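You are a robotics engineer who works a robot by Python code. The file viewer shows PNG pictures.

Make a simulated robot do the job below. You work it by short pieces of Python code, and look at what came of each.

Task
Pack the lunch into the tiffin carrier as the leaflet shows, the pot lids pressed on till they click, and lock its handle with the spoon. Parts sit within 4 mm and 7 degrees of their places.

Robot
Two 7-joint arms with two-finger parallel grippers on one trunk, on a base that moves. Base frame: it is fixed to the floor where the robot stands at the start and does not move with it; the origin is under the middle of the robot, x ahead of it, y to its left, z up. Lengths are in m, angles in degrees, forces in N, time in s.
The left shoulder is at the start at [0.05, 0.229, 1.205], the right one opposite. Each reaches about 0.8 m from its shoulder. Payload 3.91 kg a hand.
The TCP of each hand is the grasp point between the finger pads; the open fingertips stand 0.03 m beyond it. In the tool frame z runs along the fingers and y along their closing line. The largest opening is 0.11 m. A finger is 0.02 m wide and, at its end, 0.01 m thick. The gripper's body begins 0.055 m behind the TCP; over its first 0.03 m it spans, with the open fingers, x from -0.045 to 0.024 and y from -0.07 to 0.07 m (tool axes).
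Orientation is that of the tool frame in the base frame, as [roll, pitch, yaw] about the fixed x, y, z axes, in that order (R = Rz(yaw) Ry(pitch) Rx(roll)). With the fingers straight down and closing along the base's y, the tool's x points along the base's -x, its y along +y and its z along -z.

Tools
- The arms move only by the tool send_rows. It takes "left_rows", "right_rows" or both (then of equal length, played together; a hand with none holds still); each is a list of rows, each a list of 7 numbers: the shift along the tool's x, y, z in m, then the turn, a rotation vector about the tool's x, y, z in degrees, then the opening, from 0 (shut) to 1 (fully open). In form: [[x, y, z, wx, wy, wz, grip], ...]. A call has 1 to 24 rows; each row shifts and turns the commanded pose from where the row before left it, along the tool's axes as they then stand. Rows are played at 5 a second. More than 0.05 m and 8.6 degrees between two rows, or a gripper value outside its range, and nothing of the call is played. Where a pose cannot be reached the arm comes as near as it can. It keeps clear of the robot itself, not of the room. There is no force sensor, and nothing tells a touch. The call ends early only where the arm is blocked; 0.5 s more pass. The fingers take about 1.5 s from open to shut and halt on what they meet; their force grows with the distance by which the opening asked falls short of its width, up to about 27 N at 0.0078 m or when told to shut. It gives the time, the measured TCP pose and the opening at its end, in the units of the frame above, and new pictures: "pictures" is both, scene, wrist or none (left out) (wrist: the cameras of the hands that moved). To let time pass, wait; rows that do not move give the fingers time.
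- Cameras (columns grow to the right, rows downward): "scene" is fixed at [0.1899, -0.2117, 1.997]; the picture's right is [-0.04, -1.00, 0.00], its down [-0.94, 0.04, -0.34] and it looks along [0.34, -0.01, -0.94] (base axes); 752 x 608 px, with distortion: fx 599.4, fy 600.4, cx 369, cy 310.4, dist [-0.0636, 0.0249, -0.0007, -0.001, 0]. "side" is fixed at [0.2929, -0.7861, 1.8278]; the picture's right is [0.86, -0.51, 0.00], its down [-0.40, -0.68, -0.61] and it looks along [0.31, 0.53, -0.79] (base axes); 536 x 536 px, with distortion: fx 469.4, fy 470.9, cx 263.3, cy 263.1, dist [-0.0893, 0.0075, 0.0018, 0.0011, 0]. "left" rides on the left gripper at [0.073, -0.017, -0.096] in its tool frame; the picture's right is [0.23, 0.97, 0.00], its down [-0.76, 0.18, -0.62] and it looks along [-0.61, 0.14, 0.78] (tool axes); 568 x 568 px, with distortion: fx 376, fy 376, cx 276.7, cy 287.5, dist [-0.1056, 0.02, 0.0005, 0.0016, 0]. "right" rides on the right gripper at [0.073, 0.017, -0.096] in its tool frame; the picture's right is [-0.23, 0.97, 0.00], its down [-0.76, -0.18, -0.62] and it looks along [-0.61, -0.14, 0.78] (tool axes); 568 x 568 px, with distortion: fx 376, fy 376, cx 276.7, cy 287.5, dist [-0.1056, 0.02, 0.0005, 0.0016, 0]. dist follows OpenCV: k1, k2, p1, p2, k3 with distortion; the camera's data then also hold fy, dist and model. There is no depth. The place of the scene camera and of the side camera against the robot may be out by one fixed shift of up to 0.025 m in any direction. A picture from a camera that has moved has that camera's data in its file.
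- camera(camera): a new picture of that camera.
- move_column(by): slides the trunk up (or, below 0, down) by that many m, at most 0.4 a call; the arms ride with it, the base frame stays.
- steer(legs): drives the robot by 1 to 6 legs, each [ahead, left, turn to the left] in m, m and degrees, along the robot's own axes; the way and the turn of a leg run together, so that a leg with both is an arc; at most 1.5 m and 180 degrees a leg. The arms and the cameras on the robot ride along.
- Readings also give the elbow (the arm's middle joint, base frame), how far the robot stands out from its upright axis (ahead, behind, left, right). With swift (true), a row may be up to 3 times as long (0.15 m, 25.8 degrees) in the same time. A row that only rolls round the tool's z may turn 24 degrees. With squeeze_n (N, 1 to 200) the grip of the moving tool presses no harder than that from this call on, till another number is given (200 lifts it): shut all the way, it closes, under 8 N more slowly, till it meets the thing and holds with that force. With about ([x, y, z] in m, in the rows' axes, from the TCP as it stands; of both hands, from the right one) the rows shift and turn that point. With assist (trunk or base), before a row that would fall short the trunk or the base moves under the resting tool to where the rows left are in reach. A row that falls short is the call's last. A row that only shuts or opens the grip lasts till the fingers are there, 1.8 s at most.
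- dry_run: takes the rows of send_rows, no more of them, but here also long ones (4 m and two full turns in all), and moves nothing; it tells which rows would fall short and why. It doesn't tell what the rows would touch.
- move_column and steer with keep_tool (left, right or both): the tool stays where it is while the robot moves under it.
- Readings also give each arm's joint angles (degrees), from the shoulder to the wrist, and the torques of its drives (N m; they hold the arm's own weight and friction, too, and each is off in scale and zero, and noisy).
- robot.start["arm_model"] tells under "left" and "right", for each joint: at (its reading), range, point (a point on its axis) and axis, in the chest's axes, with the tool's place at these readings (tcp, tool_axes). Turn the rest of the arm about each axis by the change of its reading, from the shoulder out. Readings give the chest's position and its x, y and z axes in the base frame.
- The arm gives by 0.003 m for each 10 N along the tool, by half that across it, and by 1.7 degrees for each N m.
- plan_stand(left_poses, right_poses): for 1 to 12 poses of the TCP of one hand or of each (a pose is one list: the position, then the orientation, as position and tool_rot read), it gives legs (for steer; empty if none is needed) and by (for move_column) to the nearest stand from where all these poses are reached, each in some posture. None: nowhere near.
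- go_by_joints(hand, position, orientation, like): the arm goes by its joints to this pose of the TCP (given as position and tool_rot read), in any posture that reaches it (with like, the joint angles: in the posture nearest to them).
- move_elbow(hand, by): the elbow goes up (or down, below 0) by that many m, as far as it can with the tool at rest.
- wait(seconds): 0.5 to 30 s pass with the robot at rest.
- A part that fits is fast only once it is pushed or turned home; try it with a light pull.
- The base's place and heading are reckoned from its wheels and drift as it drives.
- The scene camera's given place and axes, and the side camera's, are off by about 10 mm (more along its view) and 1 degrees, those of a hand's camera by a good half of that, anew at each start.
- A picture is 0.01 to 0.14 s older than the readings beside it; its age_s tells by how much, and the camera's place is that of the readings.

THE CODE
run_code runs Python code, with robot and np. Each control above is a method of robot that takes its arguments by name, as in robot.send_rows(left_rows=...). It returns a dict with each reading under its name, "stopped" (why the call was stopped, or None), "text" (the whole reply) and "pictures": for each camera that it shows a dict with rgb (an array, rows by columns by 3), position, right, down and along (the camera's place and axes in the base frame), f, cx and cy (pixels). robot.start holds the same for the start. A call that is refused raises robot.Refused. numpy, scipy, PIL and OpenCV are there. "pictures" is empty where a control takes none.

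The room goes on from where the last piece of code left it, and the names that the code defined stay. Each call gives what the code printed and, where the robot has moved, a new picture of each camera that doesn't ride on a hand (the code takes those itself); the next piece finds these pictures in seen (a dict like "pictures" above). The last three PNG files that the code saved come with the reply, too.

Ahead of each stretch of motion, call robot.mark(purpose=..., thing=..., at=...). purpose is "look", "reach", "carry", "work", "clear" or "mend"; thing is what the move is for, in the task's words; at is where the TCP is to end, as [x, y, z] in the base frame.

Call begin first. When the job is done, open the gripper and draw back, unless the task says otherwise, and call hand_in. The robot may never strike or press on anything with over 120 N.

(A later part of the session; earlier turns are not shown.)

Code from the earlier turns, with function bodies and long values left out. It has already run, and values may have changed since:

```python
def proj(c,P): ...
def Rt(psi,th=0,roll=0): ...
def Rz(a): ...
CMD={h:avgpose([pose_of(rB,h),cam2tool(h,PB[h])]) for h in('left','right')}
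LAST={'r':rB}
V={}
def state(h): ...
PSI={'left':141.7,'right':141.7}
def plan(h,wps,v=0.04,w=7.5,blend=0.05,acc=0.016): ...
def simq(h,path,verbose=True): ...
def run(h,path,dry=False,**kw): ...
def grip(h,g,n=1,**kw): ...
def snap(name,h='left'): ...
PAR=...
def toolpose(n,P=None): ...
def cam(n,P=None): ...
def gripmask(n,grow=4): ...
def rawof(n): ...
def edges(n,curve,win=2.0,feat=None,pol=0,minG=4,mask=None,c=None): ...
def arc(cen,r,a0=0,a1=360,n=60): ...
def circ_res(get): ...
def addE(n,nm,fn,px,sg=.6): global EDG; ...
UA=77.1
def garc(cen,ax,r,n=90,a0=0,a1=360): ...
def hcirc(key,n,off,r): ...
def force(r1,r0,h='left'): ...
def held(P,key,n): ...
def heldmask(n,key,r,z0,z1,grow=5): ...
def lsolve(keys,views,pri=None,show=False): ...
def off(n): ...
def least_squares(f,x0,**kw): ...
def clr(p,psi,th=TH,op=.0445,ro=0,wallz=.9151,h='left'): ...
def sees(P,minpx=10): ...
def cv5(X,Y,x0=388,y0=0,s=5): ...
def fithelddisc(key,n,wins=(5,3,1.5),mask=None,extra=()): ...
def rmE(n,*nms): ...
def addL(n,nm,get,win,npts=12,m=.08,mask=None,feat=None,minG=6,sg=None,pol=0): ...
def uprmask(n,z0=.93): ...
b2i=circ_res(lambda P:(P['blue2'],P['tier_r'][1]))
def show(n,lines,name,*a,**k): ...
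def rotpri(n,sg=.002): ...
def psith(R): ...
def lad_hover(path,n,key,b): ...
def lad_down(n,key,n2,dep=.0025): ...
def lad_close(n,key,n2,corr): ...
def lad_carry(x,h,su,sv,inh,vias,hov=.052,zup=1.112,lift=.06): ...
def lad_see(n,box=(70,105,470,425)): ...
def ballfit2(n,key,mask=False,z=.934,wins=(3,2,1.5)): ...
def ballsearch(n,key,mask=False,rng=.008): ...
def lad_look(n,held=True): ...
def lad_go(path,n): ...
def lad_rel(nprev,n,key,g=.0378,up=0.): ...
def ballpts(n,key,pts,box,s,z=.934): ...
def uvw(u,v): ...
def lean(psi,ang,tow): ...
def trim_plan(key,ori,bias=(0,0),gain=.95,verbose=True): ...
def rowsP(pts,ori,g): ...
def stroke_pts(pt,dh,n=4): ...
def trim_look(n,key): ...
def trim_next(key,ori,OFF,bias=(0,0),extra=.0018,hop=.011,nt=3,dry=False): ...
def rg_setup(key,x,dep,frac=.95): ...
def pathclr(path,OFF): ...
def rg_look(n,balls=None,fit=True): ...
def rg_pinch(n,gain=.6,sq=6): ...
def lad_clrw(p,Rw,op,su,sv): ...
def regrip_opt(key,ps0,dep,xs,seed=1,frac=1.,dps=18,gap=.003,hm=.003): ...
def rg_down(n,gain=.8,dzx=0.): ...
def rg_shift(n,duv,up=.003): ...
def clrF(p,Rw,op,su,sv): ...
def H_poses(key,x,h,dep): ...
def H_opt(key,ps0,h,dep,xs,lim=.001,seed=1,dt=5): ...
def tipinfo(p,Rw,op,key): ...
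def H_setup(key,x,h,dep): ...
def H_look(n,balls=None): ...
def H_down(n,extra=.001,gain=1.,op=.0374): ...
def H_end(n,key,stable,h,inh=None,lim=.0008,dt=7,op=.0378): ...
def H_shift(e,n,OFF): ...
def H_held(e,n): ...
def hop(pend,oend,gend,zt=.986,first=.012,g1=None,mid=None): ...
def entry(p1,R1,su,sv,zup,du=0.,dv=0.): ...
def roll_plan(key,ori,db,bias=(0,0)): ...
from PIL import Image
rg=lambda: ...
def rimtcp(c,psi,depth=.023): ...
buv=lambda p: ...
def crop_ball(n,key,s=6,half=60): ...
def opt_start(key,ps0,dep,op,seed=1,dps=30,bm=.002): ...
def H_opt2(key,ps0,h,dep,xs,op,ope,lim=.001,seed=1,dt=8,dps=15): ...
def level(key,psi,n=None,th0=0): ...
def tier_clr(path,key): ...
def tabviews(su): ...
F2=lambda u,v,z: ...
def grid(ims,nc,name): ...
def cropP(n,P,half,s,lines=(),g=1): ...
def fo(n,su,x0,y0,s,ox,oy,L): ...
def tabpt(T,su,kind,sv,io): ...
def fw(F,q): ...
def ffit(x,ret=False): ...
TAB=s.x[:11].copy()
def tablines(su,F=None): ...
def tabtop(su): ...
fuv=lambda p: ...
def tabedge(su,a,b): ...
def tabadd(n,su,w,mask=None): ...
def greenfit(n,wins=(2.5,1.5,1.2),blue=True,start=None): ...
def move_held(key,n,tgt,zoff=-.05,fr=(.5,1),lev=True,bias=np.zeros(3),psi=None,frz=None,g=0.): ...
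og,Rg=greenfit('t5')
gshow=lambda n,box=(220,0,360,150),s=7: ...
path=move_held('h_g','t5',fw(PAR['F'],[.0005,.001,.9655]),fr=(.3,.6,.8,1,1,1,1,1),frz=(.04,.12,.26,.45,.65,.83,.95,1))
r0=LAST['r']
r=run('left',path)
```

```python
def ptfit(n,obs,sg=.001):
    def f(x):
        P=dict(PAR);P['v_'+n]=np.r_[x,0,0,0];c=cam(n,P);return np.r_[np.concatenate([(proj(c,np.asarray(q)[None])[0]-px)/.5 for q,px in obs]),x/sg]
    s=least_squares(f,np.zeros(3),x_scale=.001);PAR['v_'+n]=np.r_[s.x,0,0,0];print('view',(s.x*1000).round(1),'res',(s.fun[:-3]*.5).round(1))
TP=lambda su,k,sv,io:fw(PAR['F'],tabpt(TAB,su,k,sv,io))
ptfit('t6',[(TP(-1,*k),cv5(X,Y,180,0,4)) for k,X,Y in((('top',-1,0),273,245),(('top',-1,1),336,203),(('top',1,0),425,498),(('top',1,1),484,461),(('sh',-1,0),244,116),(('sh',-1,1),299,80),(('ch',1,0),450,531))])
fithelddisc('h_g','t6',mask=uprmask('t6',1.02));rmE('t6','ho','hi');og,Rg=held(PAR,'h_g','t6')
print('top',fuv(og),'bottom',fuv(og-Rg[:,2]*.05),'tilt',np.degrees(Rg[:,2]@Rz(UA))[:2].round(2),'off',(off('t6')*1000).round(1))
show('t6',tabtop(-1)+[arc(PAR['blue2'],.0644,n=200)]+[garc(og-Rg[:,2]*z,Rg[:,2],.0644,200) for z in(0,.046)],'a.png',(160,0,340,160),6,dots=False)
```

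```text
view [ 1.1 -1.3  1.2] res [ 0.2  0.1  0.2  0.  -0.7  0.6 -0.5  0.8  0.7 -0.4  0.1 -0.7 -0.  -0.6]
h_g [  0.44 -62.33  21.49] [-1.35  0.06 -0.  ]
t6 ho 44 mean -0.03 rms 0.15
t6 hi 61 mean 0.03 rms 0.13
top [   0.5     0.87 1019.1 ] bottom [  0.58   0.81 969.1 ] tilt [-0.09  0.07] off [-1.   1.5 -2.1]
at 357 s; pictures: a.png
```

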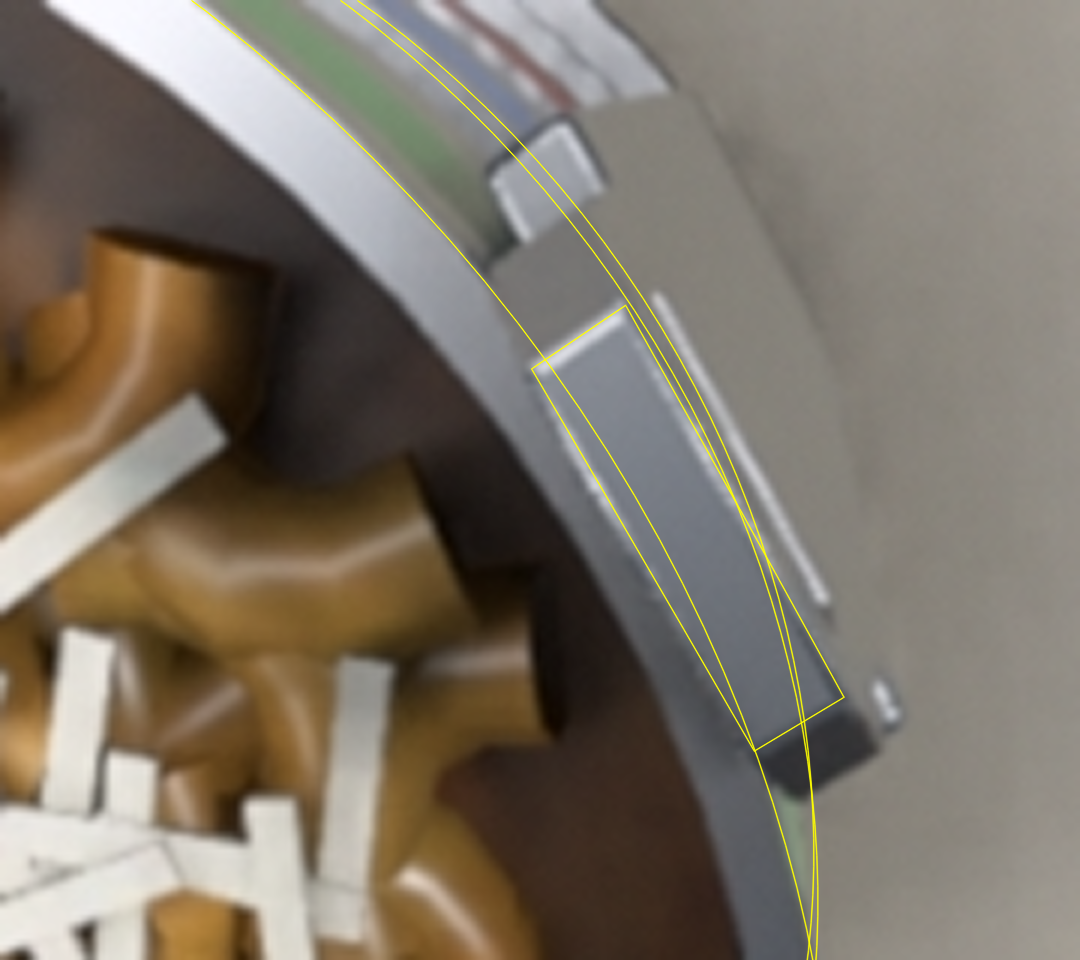

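```python
p0=CMD['left'][0].copy();o=(PSI['left'],*state('left')[2:]);d=Rz(UA)@[.0002,.0001,-.0133]
r0=LAST['r'];r=run('left',np.array(rowsP([p0+d*s for s in(.25,.5,.7,.87,1)],o,0)));print(force(r,r0));snap('t7');PAR['v_t7']=PAR['v_t6'].copy()
fithelddisc('h_g','t7',mask=uprmask('t7',1.0));rmE('t7','ho','hi')
for w in(4,2.5,1.5): tabadd('t7',-1,w);lsolve(['v_t7'],['t7'],pri=rotpri('t7',.0005))
og,Rg=held(PAR,'h_g','t7')
print(PAR['v_t7']*1000,'top',fuv(og),'bottom',fuv(og-Rg[:,2]*.05),'tilt',np.degrees(Rg[:,2]@Rz(UA))[:2].round(2),'off',(off('t7')*1000).round(1))
show('t7',tabtop(-1)+[arc(PAR['blue2'],.0644,n=200)]+[garc(og-Rg[:,2]*z,Rg[:,2],.0644,200) for z in(0,.046)],'a.png',(160,0,340,180),6)
```

```text
t=358.0 read-cmd [ 0.67 -1.74  3.35 -0.06  0.39 -0.  ] open 0.004 q [97.6, 1.7, -99.2, 65.4, -80.4, 86.1, 43.2] chestz 1.2008 ["left joints allow a turn about the tool's z of: [210.0, -130.0]"]
[-1.5  2.1  3.1]
t7 cam-cmd [ 0.98 -2.46  3.15 -0.12  0.22 -0.03]
h_g [  0.31 -62.29  21.4 ] [-1.15  0.03 -0.  ]
t7 ho 36 mean -0.03 rms 0.23
t7 hi 44 mean 0.03 rms 0.13
[ 0.95817622 -1.1472268   0.83041143 -0.00659794  0.00859061 -0.02800143] top [  -0.19    0.27 1006.75] bottom [ -0.05   0.06 956.75] tilt [-0.15  0.24] off [-1.5  2.5 -3. ]
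at 358 s; pictures: scene, side, a.png
```

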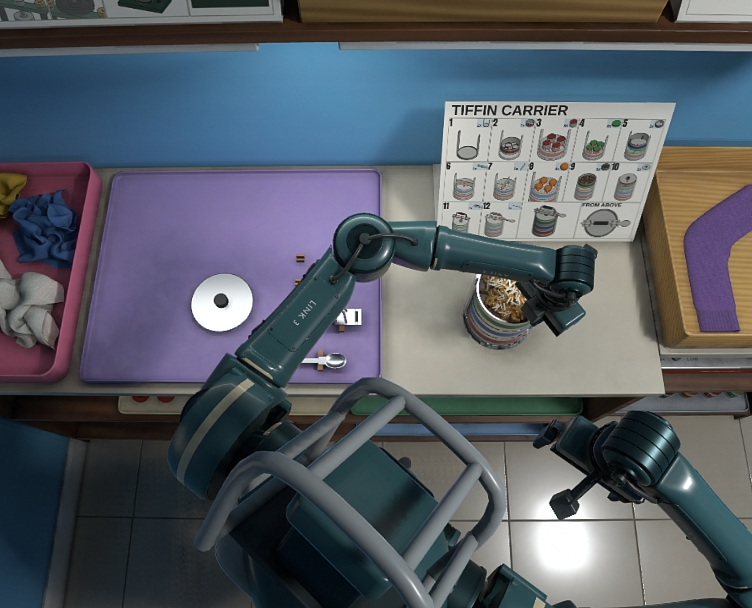

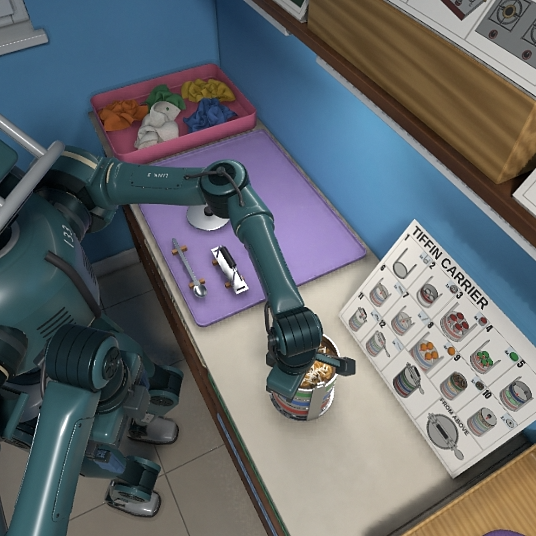

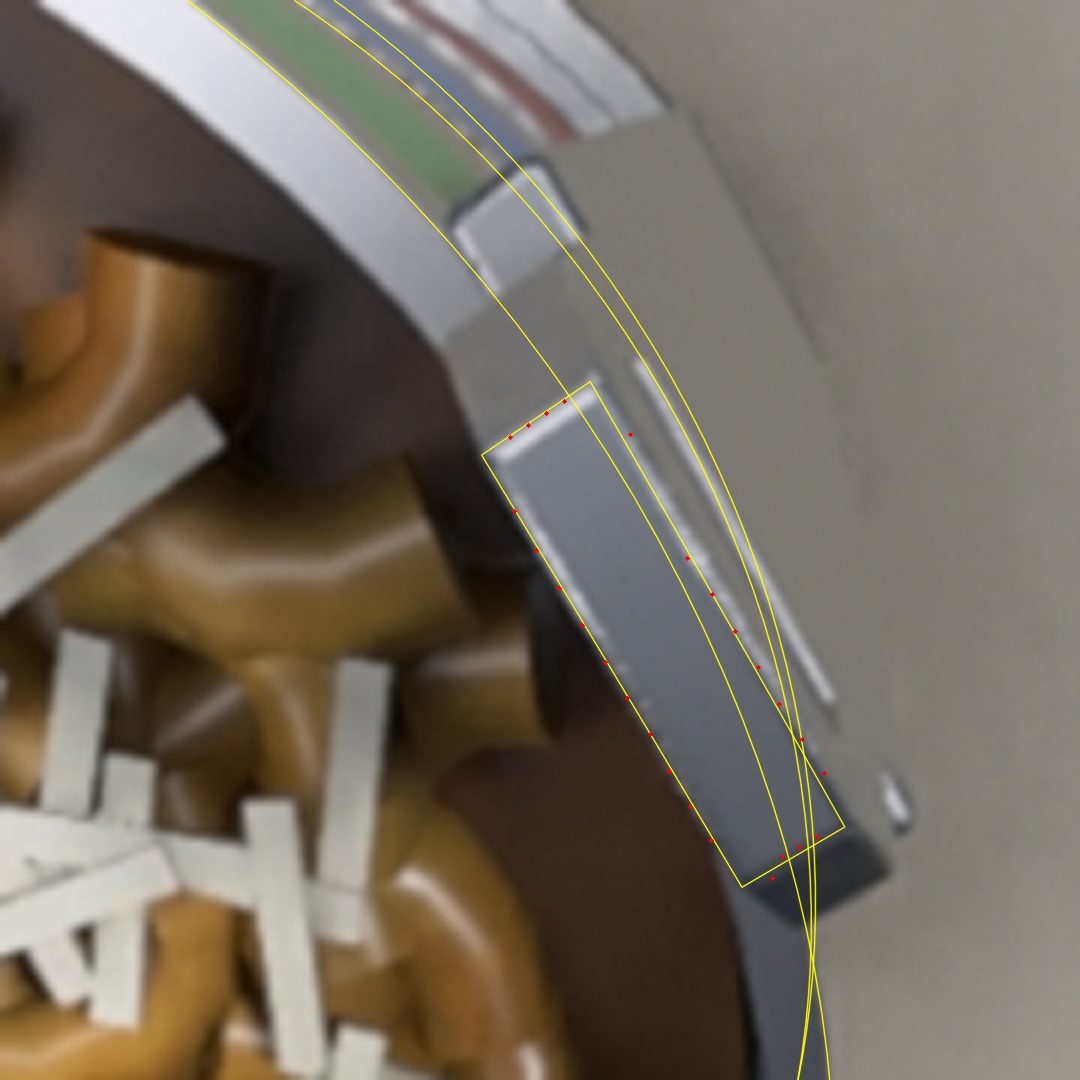

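```python
PAR['green2']=og.copy()
K=np.array([.615,.077,.88]);print([(s[0],float(s[1])) for s in sees(K,15) if V[s[0]].get('h')=='left'])
vs=[s[0] for s in sees(K,15) if V[s[0]].get('h')=='left' and s[1]<.3][:6]
ims=[np.array(Image.fromarray(rawof(n).astype(np.uint8))) for n in vs];print(vs);grid(ims,3,'a.png')
```

```text
[('l0', 0.49), ('a1', 0.45), ('c3', 0.64), ('h2', 0.63), ('j0', 0.2)]
['j0']
at 358 s; pictures: a.png
```

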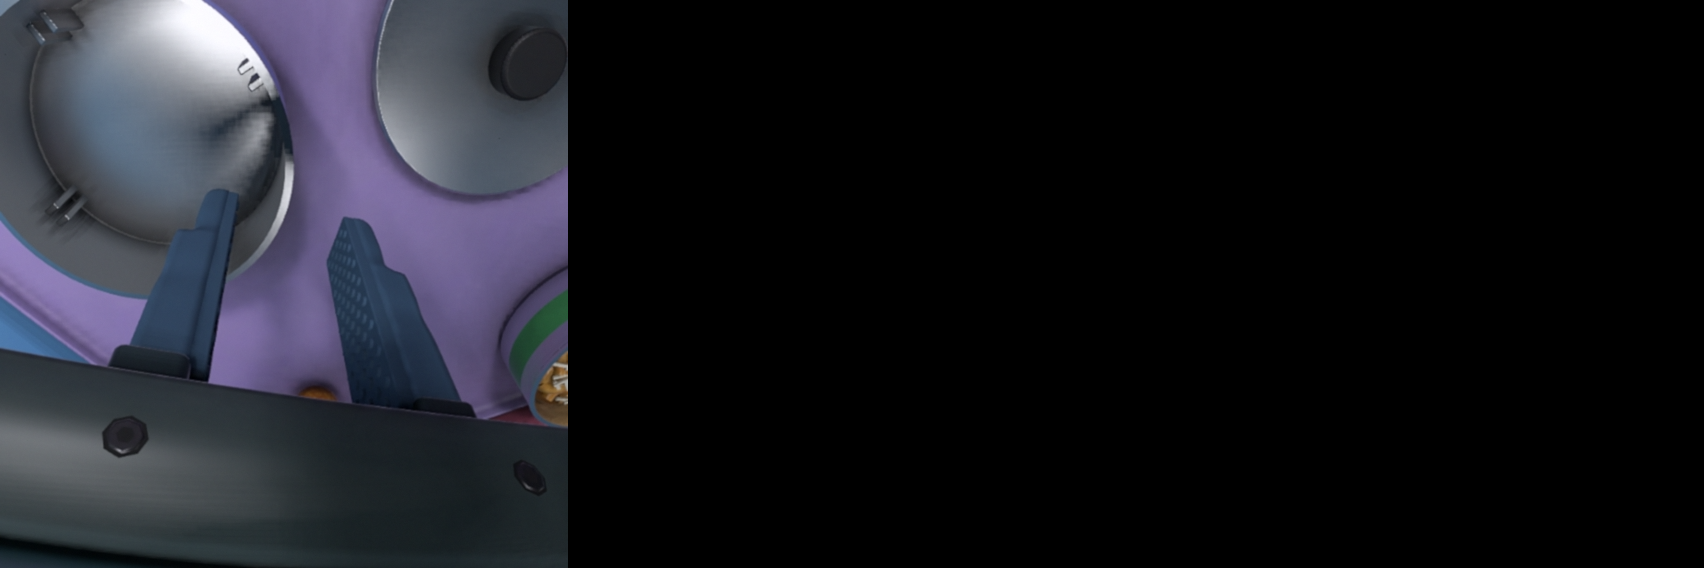

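```python
def seers(q,minn=5):
    out=[]
    for n in V:
        if V[n].get('h')=='left':
            c=cam(n);d=(q-c['position'])@c['R'];ok=d[:,2]>.6*np.linalg.norm(d,axis=1);u=proj(c,q);ok&=np.all((u>0)&(u<567),1)
            if ok.any():
                ok[ok]&=~gripmask(n)[u[ok,1].astype(int),u[ok,0].astype(int)]
                if ok.sum()>=minn: out.append((n,int(ok.sum()),round(float(np.linalg.norm(d[ok],axis=1).mean()),2)))
    return out
print(seers(arc([.615,.077,.872],.064)))
grid([rawof(n).astype(np.uint8) for n in('j0','j1','o0','o1','t0','l0')],3,'a.png')
```

```text
[('l0', 60, 0.5), ('a1', 42, 0.45), ('a2', 10, 0.37), ('c3', 41, 0.64), ('d1', 18, 0.17), ('d2', 17, 0.14), ('d3', 26, 0.63), ('g2', 6, 0.57), ('h2', 24, 0.63), ('j0', 26, 0.21), ('j1', 21, 0.16), ('j2', 21, 0.16), ('m0', 12, 0.25), ('o0', 20, 0.15), ('o1', 21, 0.12), ('o2', 21, 0.12), ('t0', 32, 0.23), ('t1', 28, 0.21), ('t2', 28, 0.21), ('t3', 31, 0.22)]
at 358 s; pictures: a.png
```

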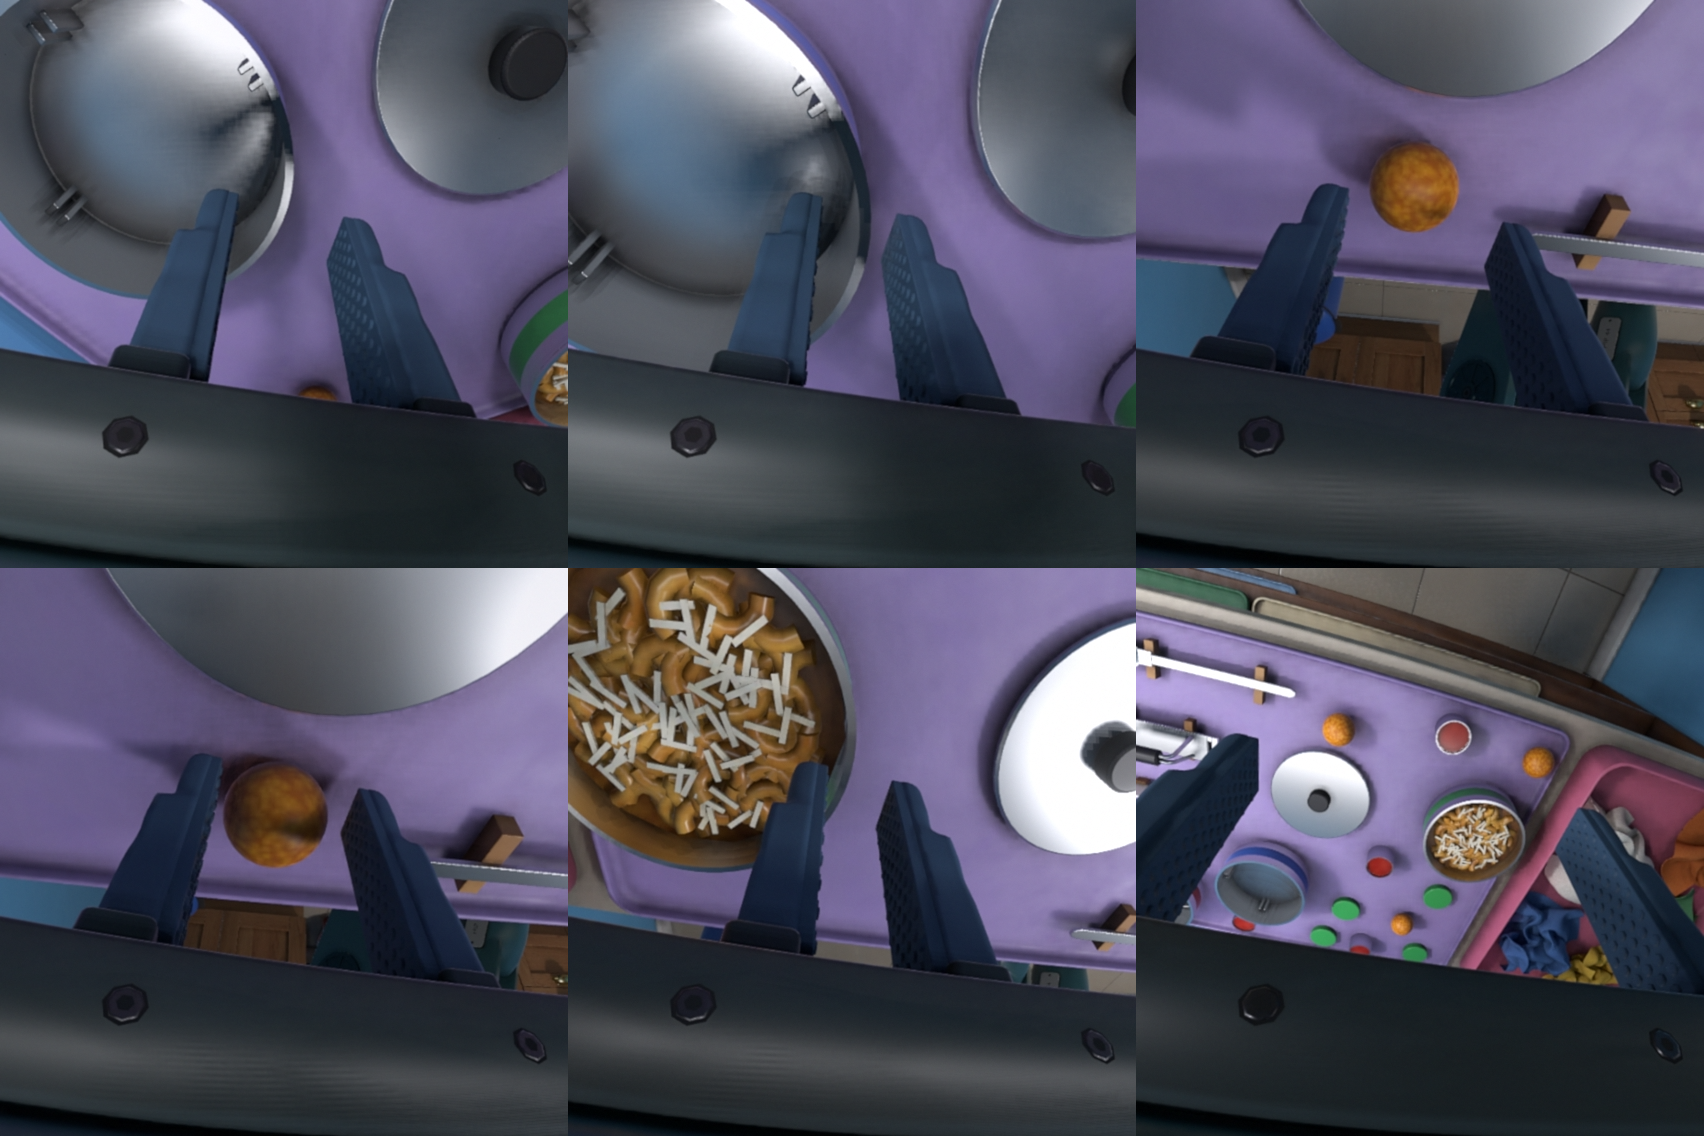

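```python
PAR['cl']=np.array([.6145,.077,.8725]);PAR['cl_r']=np.array([.0644,.0145,.015])
clo=circ_res(lambda P:(P['cl'],P['cl_r'][0]));clk=circ_res(lambda P:(P['cl']+[0,0,P['cl_r'][2]],P['cl_r'][1]))
VS=['j0','j1','o0','o1','t0','t3','d1']
for n in VS: PAR.setdefault('v_'+n,np.zeros(6))
for w in(6,3,1.5):
    for n in VS: addE(n,'clo',clo,edges(n,arc(PAR['cl'],PAR['cl_r'][0],n=140),w,minG=6))
    lsolve(['cl','cl_r'],VS,show=True)
cll=lambda:[arc(PAR['cl'],PAR['cl_r'][0],n=100),arc(PAR['cl']+[0,0,PAR['cl_r'][2]],PAR['cl_r'][1]),arc(PAR['cl'],PAR['cl_r'][1])]
show('j0',cll(),'a.png',(360,0,568,220),5);show('t0',cll(),'b.png',(400,30,568,300),4)
```

```text
cl [615.96  77.22 873.65] +- [0.07 0.06 0.13]
cl_r [63.17 14.5  15.  ] +- [  0.05 100.   100.  ]
cl [616.08  77.29 873.38] +- [0.06 0.07 0.13]
cl_r [63.02 14.5  15.  ] +- [  0.05 100.   100.  ]
cl [616.03  77.15 873.39] +- [0.06 0.07 0.12]
cl_r [63.03 14.5  15.  ] +- [  0.05 100.   100.  ]
at 358 s; pictures: a.png, b.png
```

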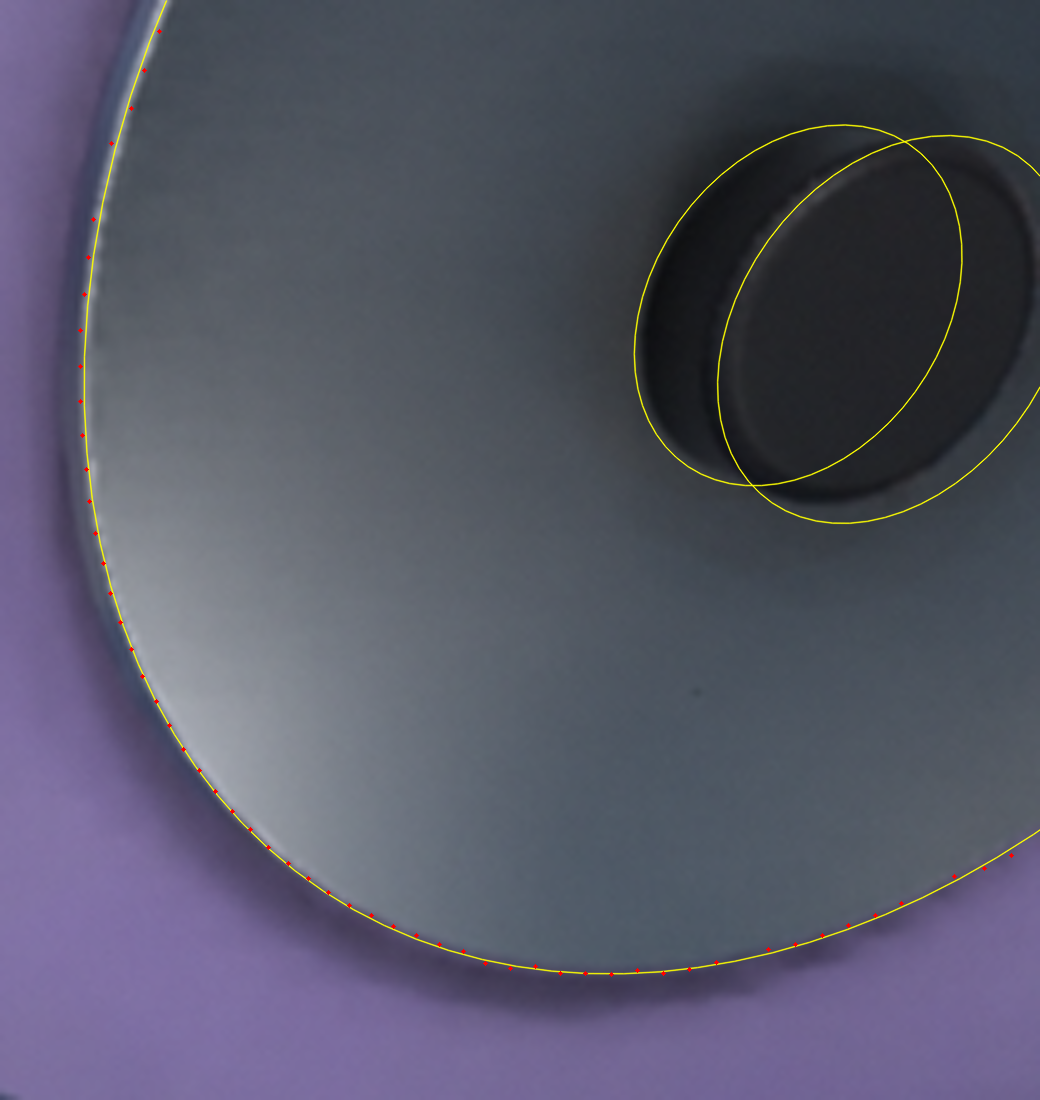

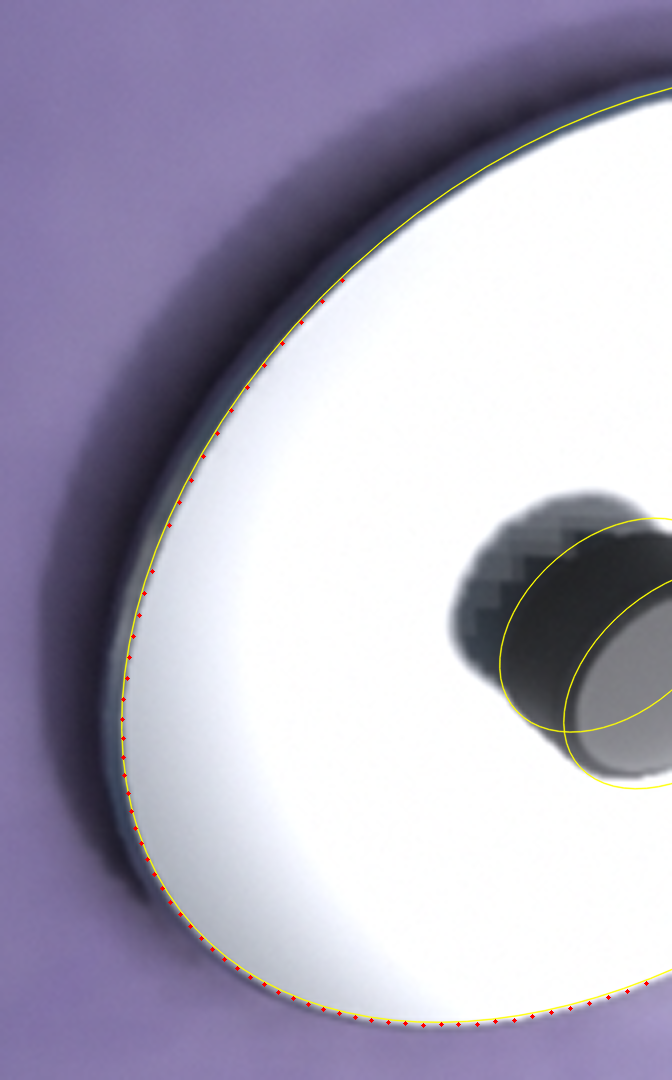

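```python
p0=CMD['left'][0].copy()
robot.mark(purpose='clear',thing='green tier',at=[float(p0[0]),float(p0[1]),1.09])
r0=LAST['r'];r=grip('left',.014);print(force(r,r0))
path=plan('left',[dict(d=[0,0,.018],v=.012,b=.008),dict(p=np.r_[p0[:2]+[.012,.010],1.092],th=0,ro=0,g=.04,v=.035)],v=.047,w=8.3,acc=.02)
r=run('left',path);snap('t8');PAR['v_t8']=np.array([.001,-.001,.0005,0,0,0])
g2o=circ_res(lambda P:(P['green2'],P['tier_r'][0]));g2i=circ_res(lambda P:(P['green2'],P['tier_r'][1]))
def g2fit(n,wins=(4,2.5,1.5,1.2),sus=(-1,),keys=('green2',),mask=False):
    m=uprmask(n,1.0)|mask
    for w in wins:
        for nm,fn_,i in(('g2o',g2o,0),('g2i',g2i,1)): rmE(n,nm);addE(n,nm,fn_,edges(n,arc(PAR['green2'],PAR['tier_r'][i],n=160),w,mask=m))
        if w<2:
            for su in sus: tabadd(n,su,w+.5)
        lsolve(['v_'+n]+list(keys if w<2 else ()),[n],pri=rotpri(n,.0006))
    print('view',(PAR['v_'+n]*1000).round(1),'green',fuv(PAR['green2']),'off',(off(n)*1000).round(1))
g2fit('t8')
show('t8',tablines(-1)+tablines(1)+[arc(PAR['green2'],r_,n=200) for r_ in PAR['tier_r']],'a.png',(0,0,400,380),3)
```

```text
t=358.6 read-cmd [ 1.47 -2.64  2.45 -0.34  0.45  0.1 ] open 0.0136 q [97.5, 1.7, -99.1, 65.2, -80.4, 86.0, 43.0] chestz 1.2002 ["left joints allow a turn about the tool's z of: [210.0, -130.0]"]
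[ 0.3 -0.6  3.6]
t=359.8 read-cmd [-0.33 -1.24  0.3   0.14 -0.03  0.1 ] open 0.0406 q [103.0, 4.3, -95.2, 65.4, -76.5, 91.8, 41.1] chestz 1.2001 ["left joints allow a turn about the tool's z of: [210.0, -130.0]"]
t8 cam-cmd [-1.11 -1.85 -0.47 -0.   -0.07  0.12]
view [ 0.2 -1.5 -0.9 -0.   0.  -0. ] green [   0.18   -0.03 1005.65] off [0.3 2.6 0.9]
at 360 s; pictures: scene, side, a.png
```

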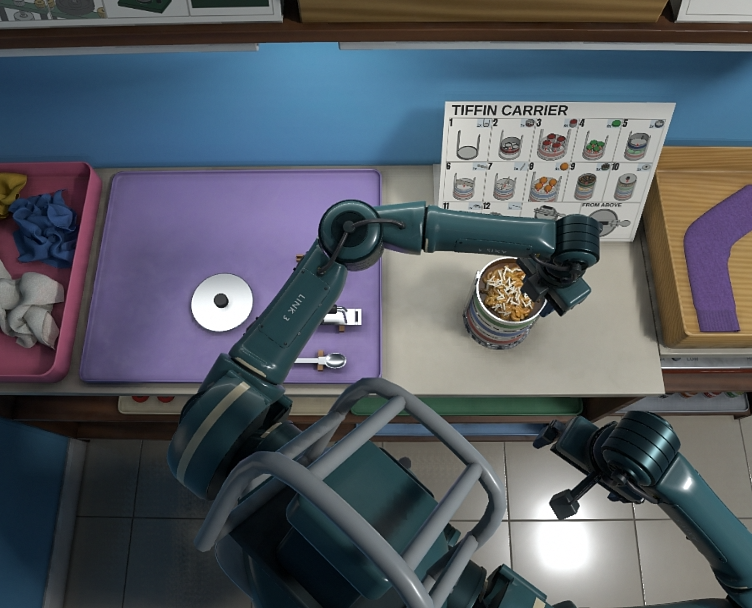

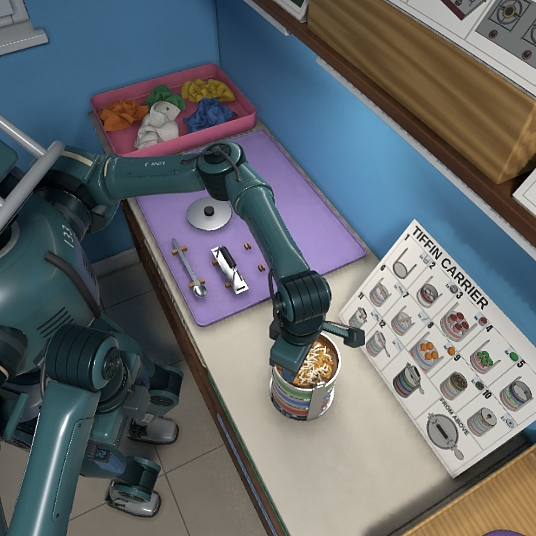

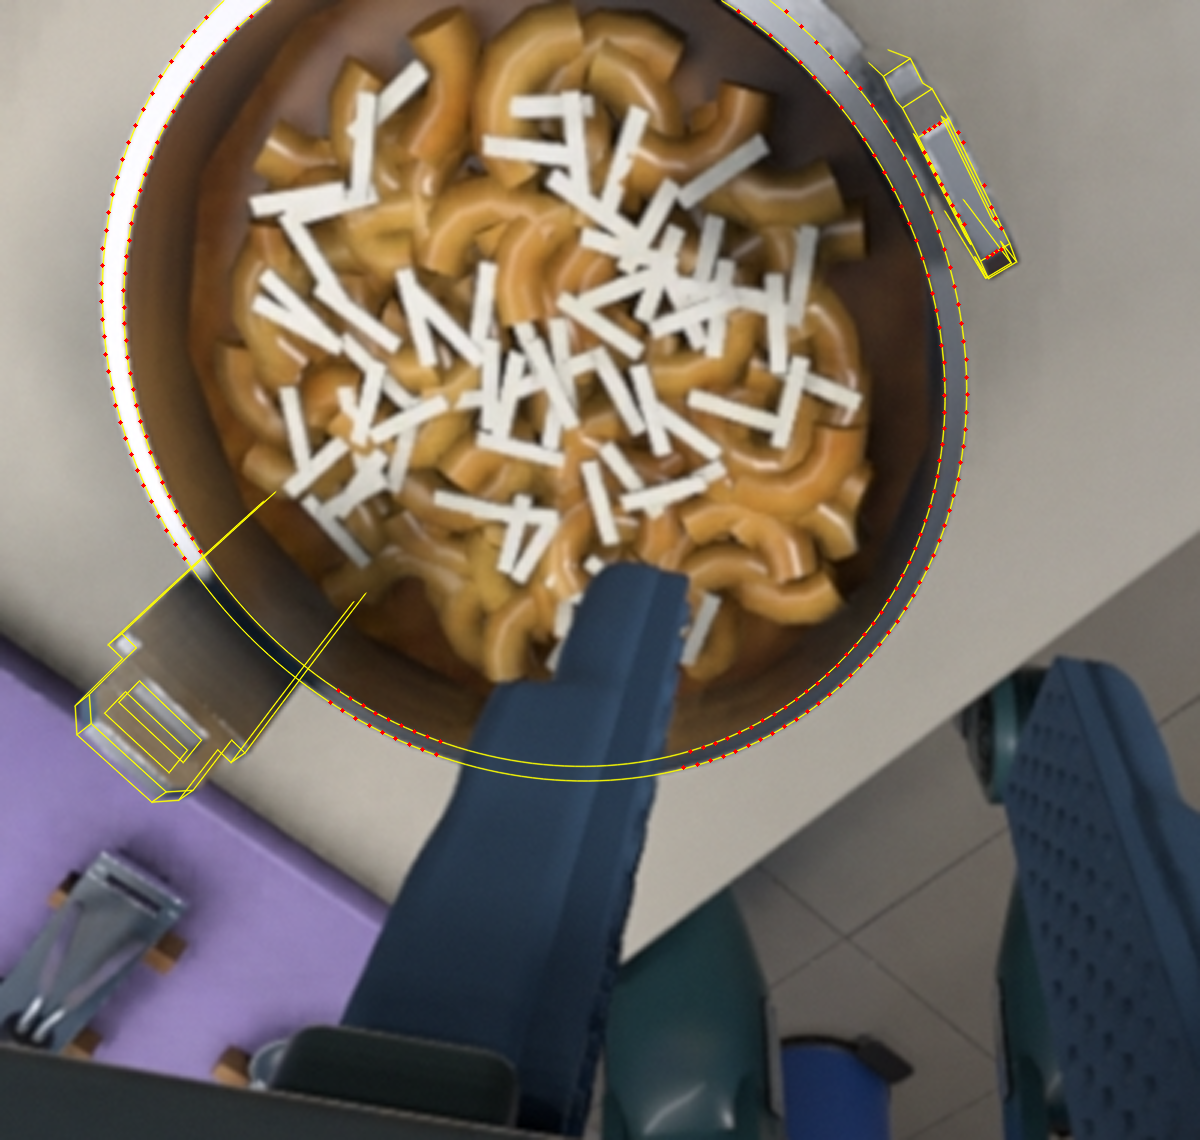

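```python
PAR['green2'][2]=1.0068
PL=322.;pe=np.r_[PAR['cl'][:2],.8735+.002+.03];OFFL=np.array([.001,.002,0])
W=[dict(p=np.array([.575,-.37,1.098]),psi=305,b=.05),dict(p=np.array([.61,-.12,1.02]),psi=315,g=.05,b=.08),dict(p=pe+OFFL+[0,0,.062],psi=PL,b=.03),dict(p=pe+OFFL+[0,0,.03],v=.025)]
path=plan('left',W,v=.047,w=8.3,acc=.02)
cl=np.array([clr(k[:3],k[3],k[4],k[6],k[5],1.007) for k in np.vstack([np.linspace(a,b_,4) for a,b_ in zip(path[:-1],path[1:])])]);print(cl.min(0))
simq('left',path);print(path.round(3));run('left',path,dry=True)
```

```text
[ 20.  100.8 140.3  56. ]
rows 15 err 0.0 minmargin [ 64.  30.  35.  16.  63.  24. 124.] end [  99.  116. -112.  122. -101.   81.    8.]
[[  0.533  -0.48    1.093 302.584   0.      0.      0.04 ]
 [  0.548  -0.441   1.095 303.445   0.      0.      0.04 ]
 [  0.564  -0.397   1.096 304.437   0.      0.      0.04 ]
 [  0.576  -0.353   1.091 305.772   0.      0.      0.041]
 [  0.584  -0.309   1.079 307.454   0.      0.      0.042]
 [  0.59   -0.265   1.065 309.212   0.      0.      0.044]
 [  0.596  -0.221   1.051 310.97    0.      0.      0.046]
 [  0.602  -0.177   1.038 312.724   0.      0.      0.048]
 [  0.607  -0.132   1.025 314.436   0.      0.      0.049]
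 [  0.61   -0.088   1.012 316.095   0.      0.      0.05 ]
 [  0.613  -0.043   1.    317.701   0.      0.      0.05 ]
 [  0.614   0.002   0.988 319.28    0.      0.      0.05 ]
 [  0.616   0.047   0.976 320.858   0.      0.      0.05 ]
 [  0.617   0.077   0.955 321.929   0.      0.      0.05 ]
 [  0.617   0.079   0.936 322.      0.      0.      0.05 ]]
every row is in reach
at 360 s; pictures: scene, side
```

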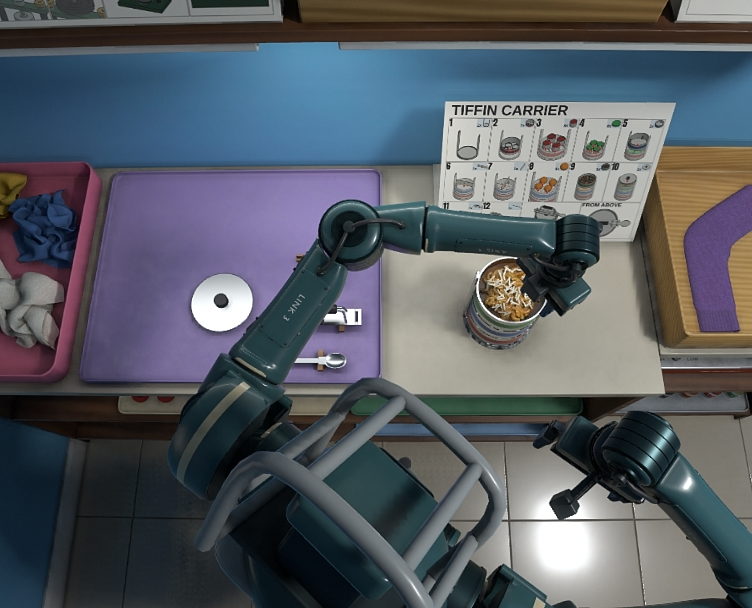

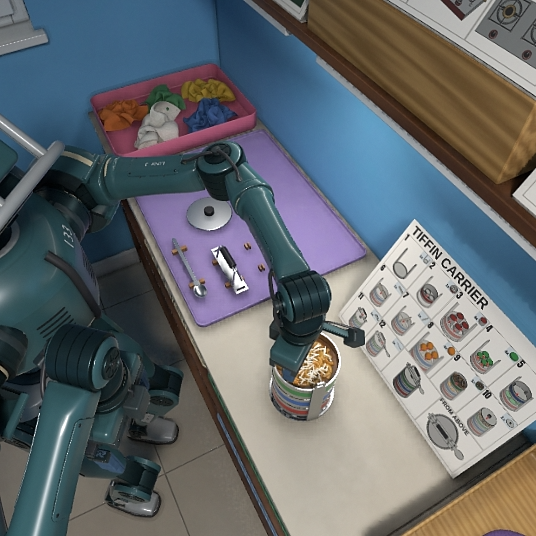

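```python
robot.mark(purpose='reach',thing='carrier lid',at=[float(v) for v in pe])
r=run('left',path);snap('u0');PAR['v_u0']=np.zeros(6);C0=PAR['cl'].copy()
PAR['cl_r']=np.array([.0635,.0133,.0135])
for w in(5,3,1.5):
    addE('u0','clo',clo,edges('u0',arc(PAR['cl'],PAR['cl_r'][0],n=140),w,minG=6));lsolve(['cl'],['u0'])
print((PAR['cl']-C0)*1000);p,Rw=toolpose('u0');print('in tool',(PAR['cl']-p)@Rw*1000,'off',off('u0')*1000)
show('u0',cll(),'a.png',(60,0,500,400),3)
```

```text
t=363.3 read-cmd [-3.83 -1.25  0.1  -0.16  0.12 -0.  ] open 0.0493 q [100.6, 117.1, -112.3, 122.9, -100.9, 81.9, 7.9] chestz 1.2039 ["left joints allow a turn about the tool's z of: [180.0, -160.0]"]
u0 cam-cmd [-3.47 -0.73  0.03 -0.21  0.04 -0.01]
[-0.49872662  0.07364405 -1.805016  ]
in tool [ 1.47930465  0.27814105 63.96165027] off [ 2.43320998  0.66080777 -0.04392047]
at 363 s; pictures: scene, side, a.png
```

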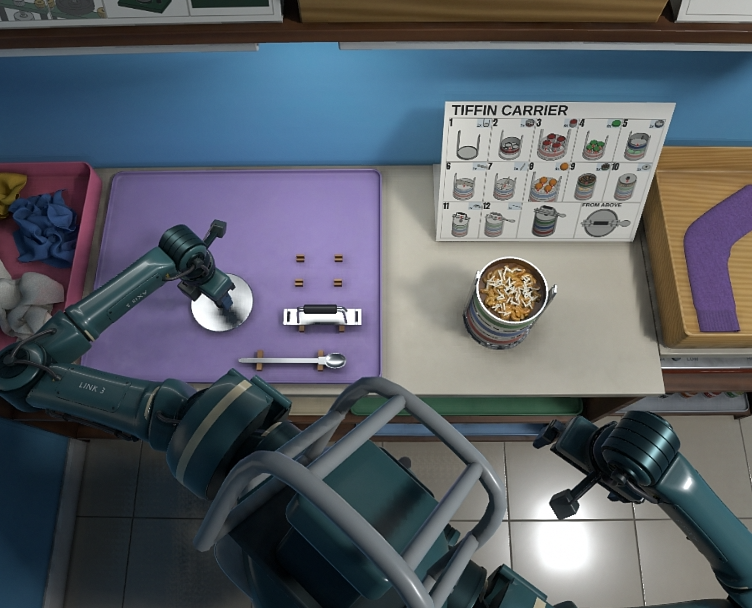

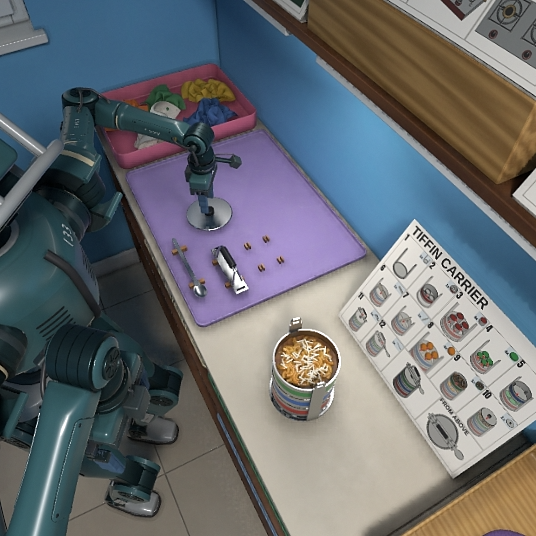

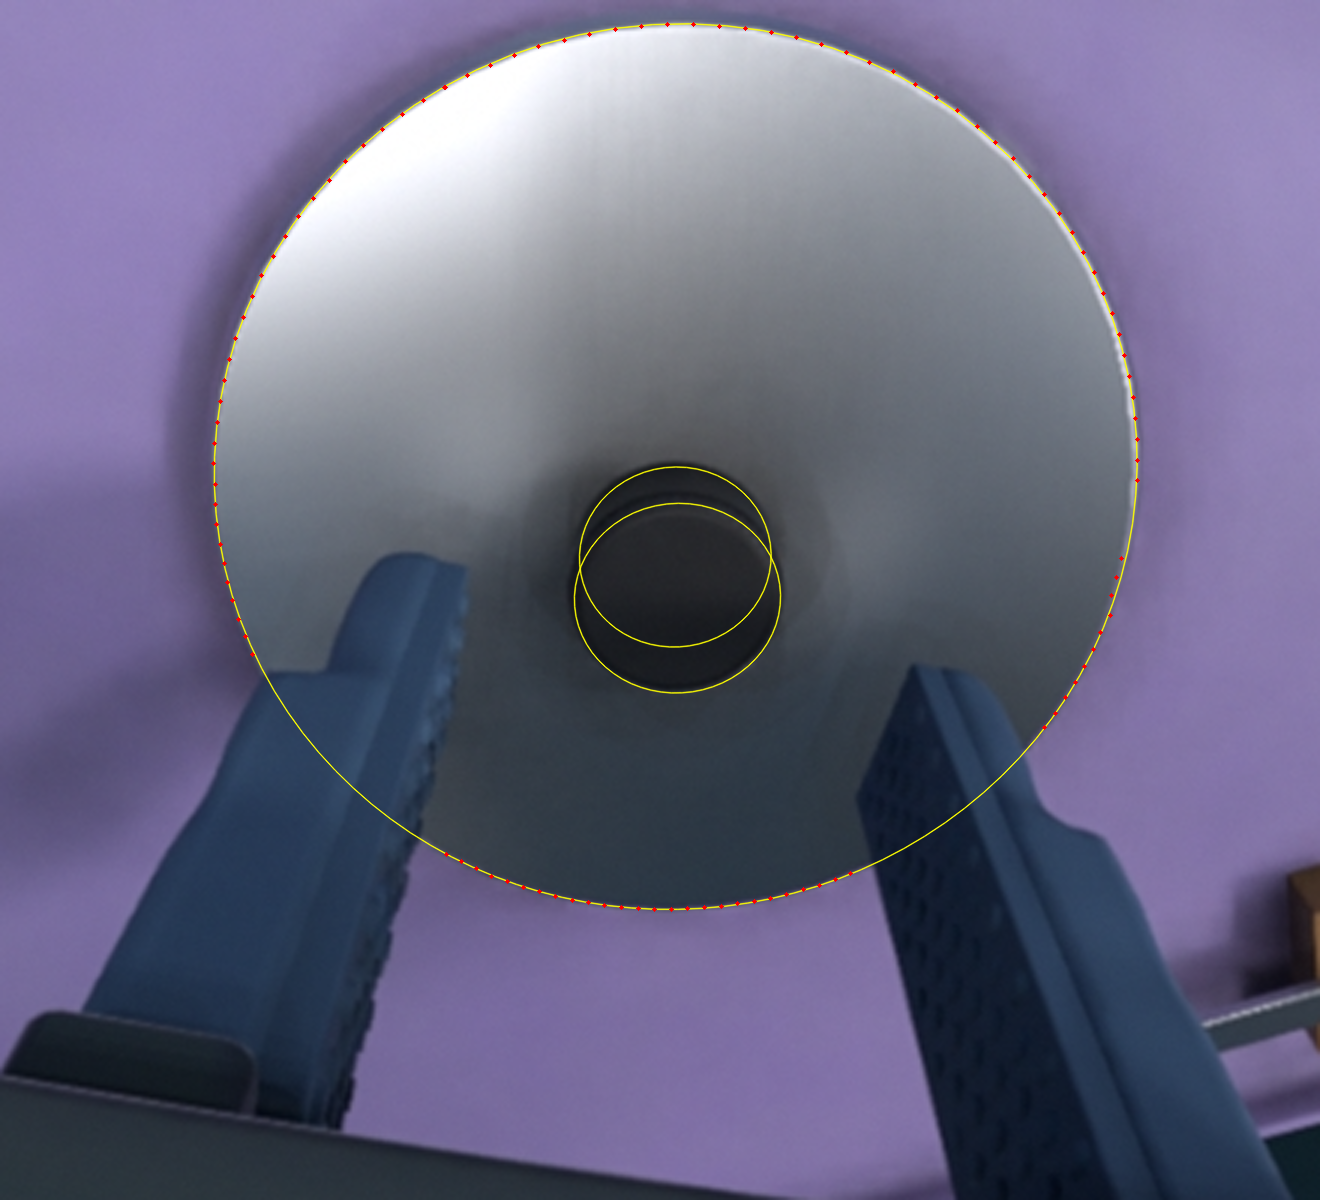

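```python
PAR['cl_r'][0]=.06305;lsolve(['cl'],['u0']);loc=(PAR['cl']-p)@Rw;print(loc*1000)
d=Rw@(loc-[0,0,.032]);p0=CMD['left'][0].copy();o=(PL,0,0)
rows=[np.r_[p0+d*[sx,sx,sz],o,g] for sx,sz,g in((.6,.2,.047),(1,.55,.042),(1,.85,.037),(1,1,.036),(1,1,0))]
r0=LAST['r'];r=run('left',np.array(rows));print(force(r,r0))
snap('u1');PAR['v_u1']=np.zeros(6)
for w in(5,3,1.5):
    addE('u1','clo',clo,edges('u1',arc(PAR['cl'],PAR['cl_r'][0],n=140),w,minG=6));lsolve(['v_u1'],['u1'])
p,Rw=toolpose('u1');print(PAR['v_u1']*1000,'in tool',(PAR['cl']-p)@Rw*1000,'off',off('u1')*1000)
show('u1',cll(),'a.png',(60,0,500,400),3)
```

```text
[ 1.90845245  0.15131405 62.91221017]
t=365.2 read-cmd [-1.31 -0.39  0.21 -0.24  0.18 -0.1 ] open 0.0268 q [98.8, 114.5, -117.7, 120.4, -103.2, 75.1, 8.7] chestz 1.2038 ["left joints allow a turn about the tool's z of: [180.0, -180.0]"]
[ 0.2 -0.6 -2.5]
u1 cam-cmd [-1.7  -0.77 -0.18 -0.23  0.2  -0.05]
[-0.18002431 -0.84850996 -0.40238465 -0.37854551  0.15135978  0.00219796] in tool [-1.31986112  0.2686008  31.56521881] off [1.18315241 1.23313298 0.39202358]
at 365 s; pictures: scene, side, a.png
```

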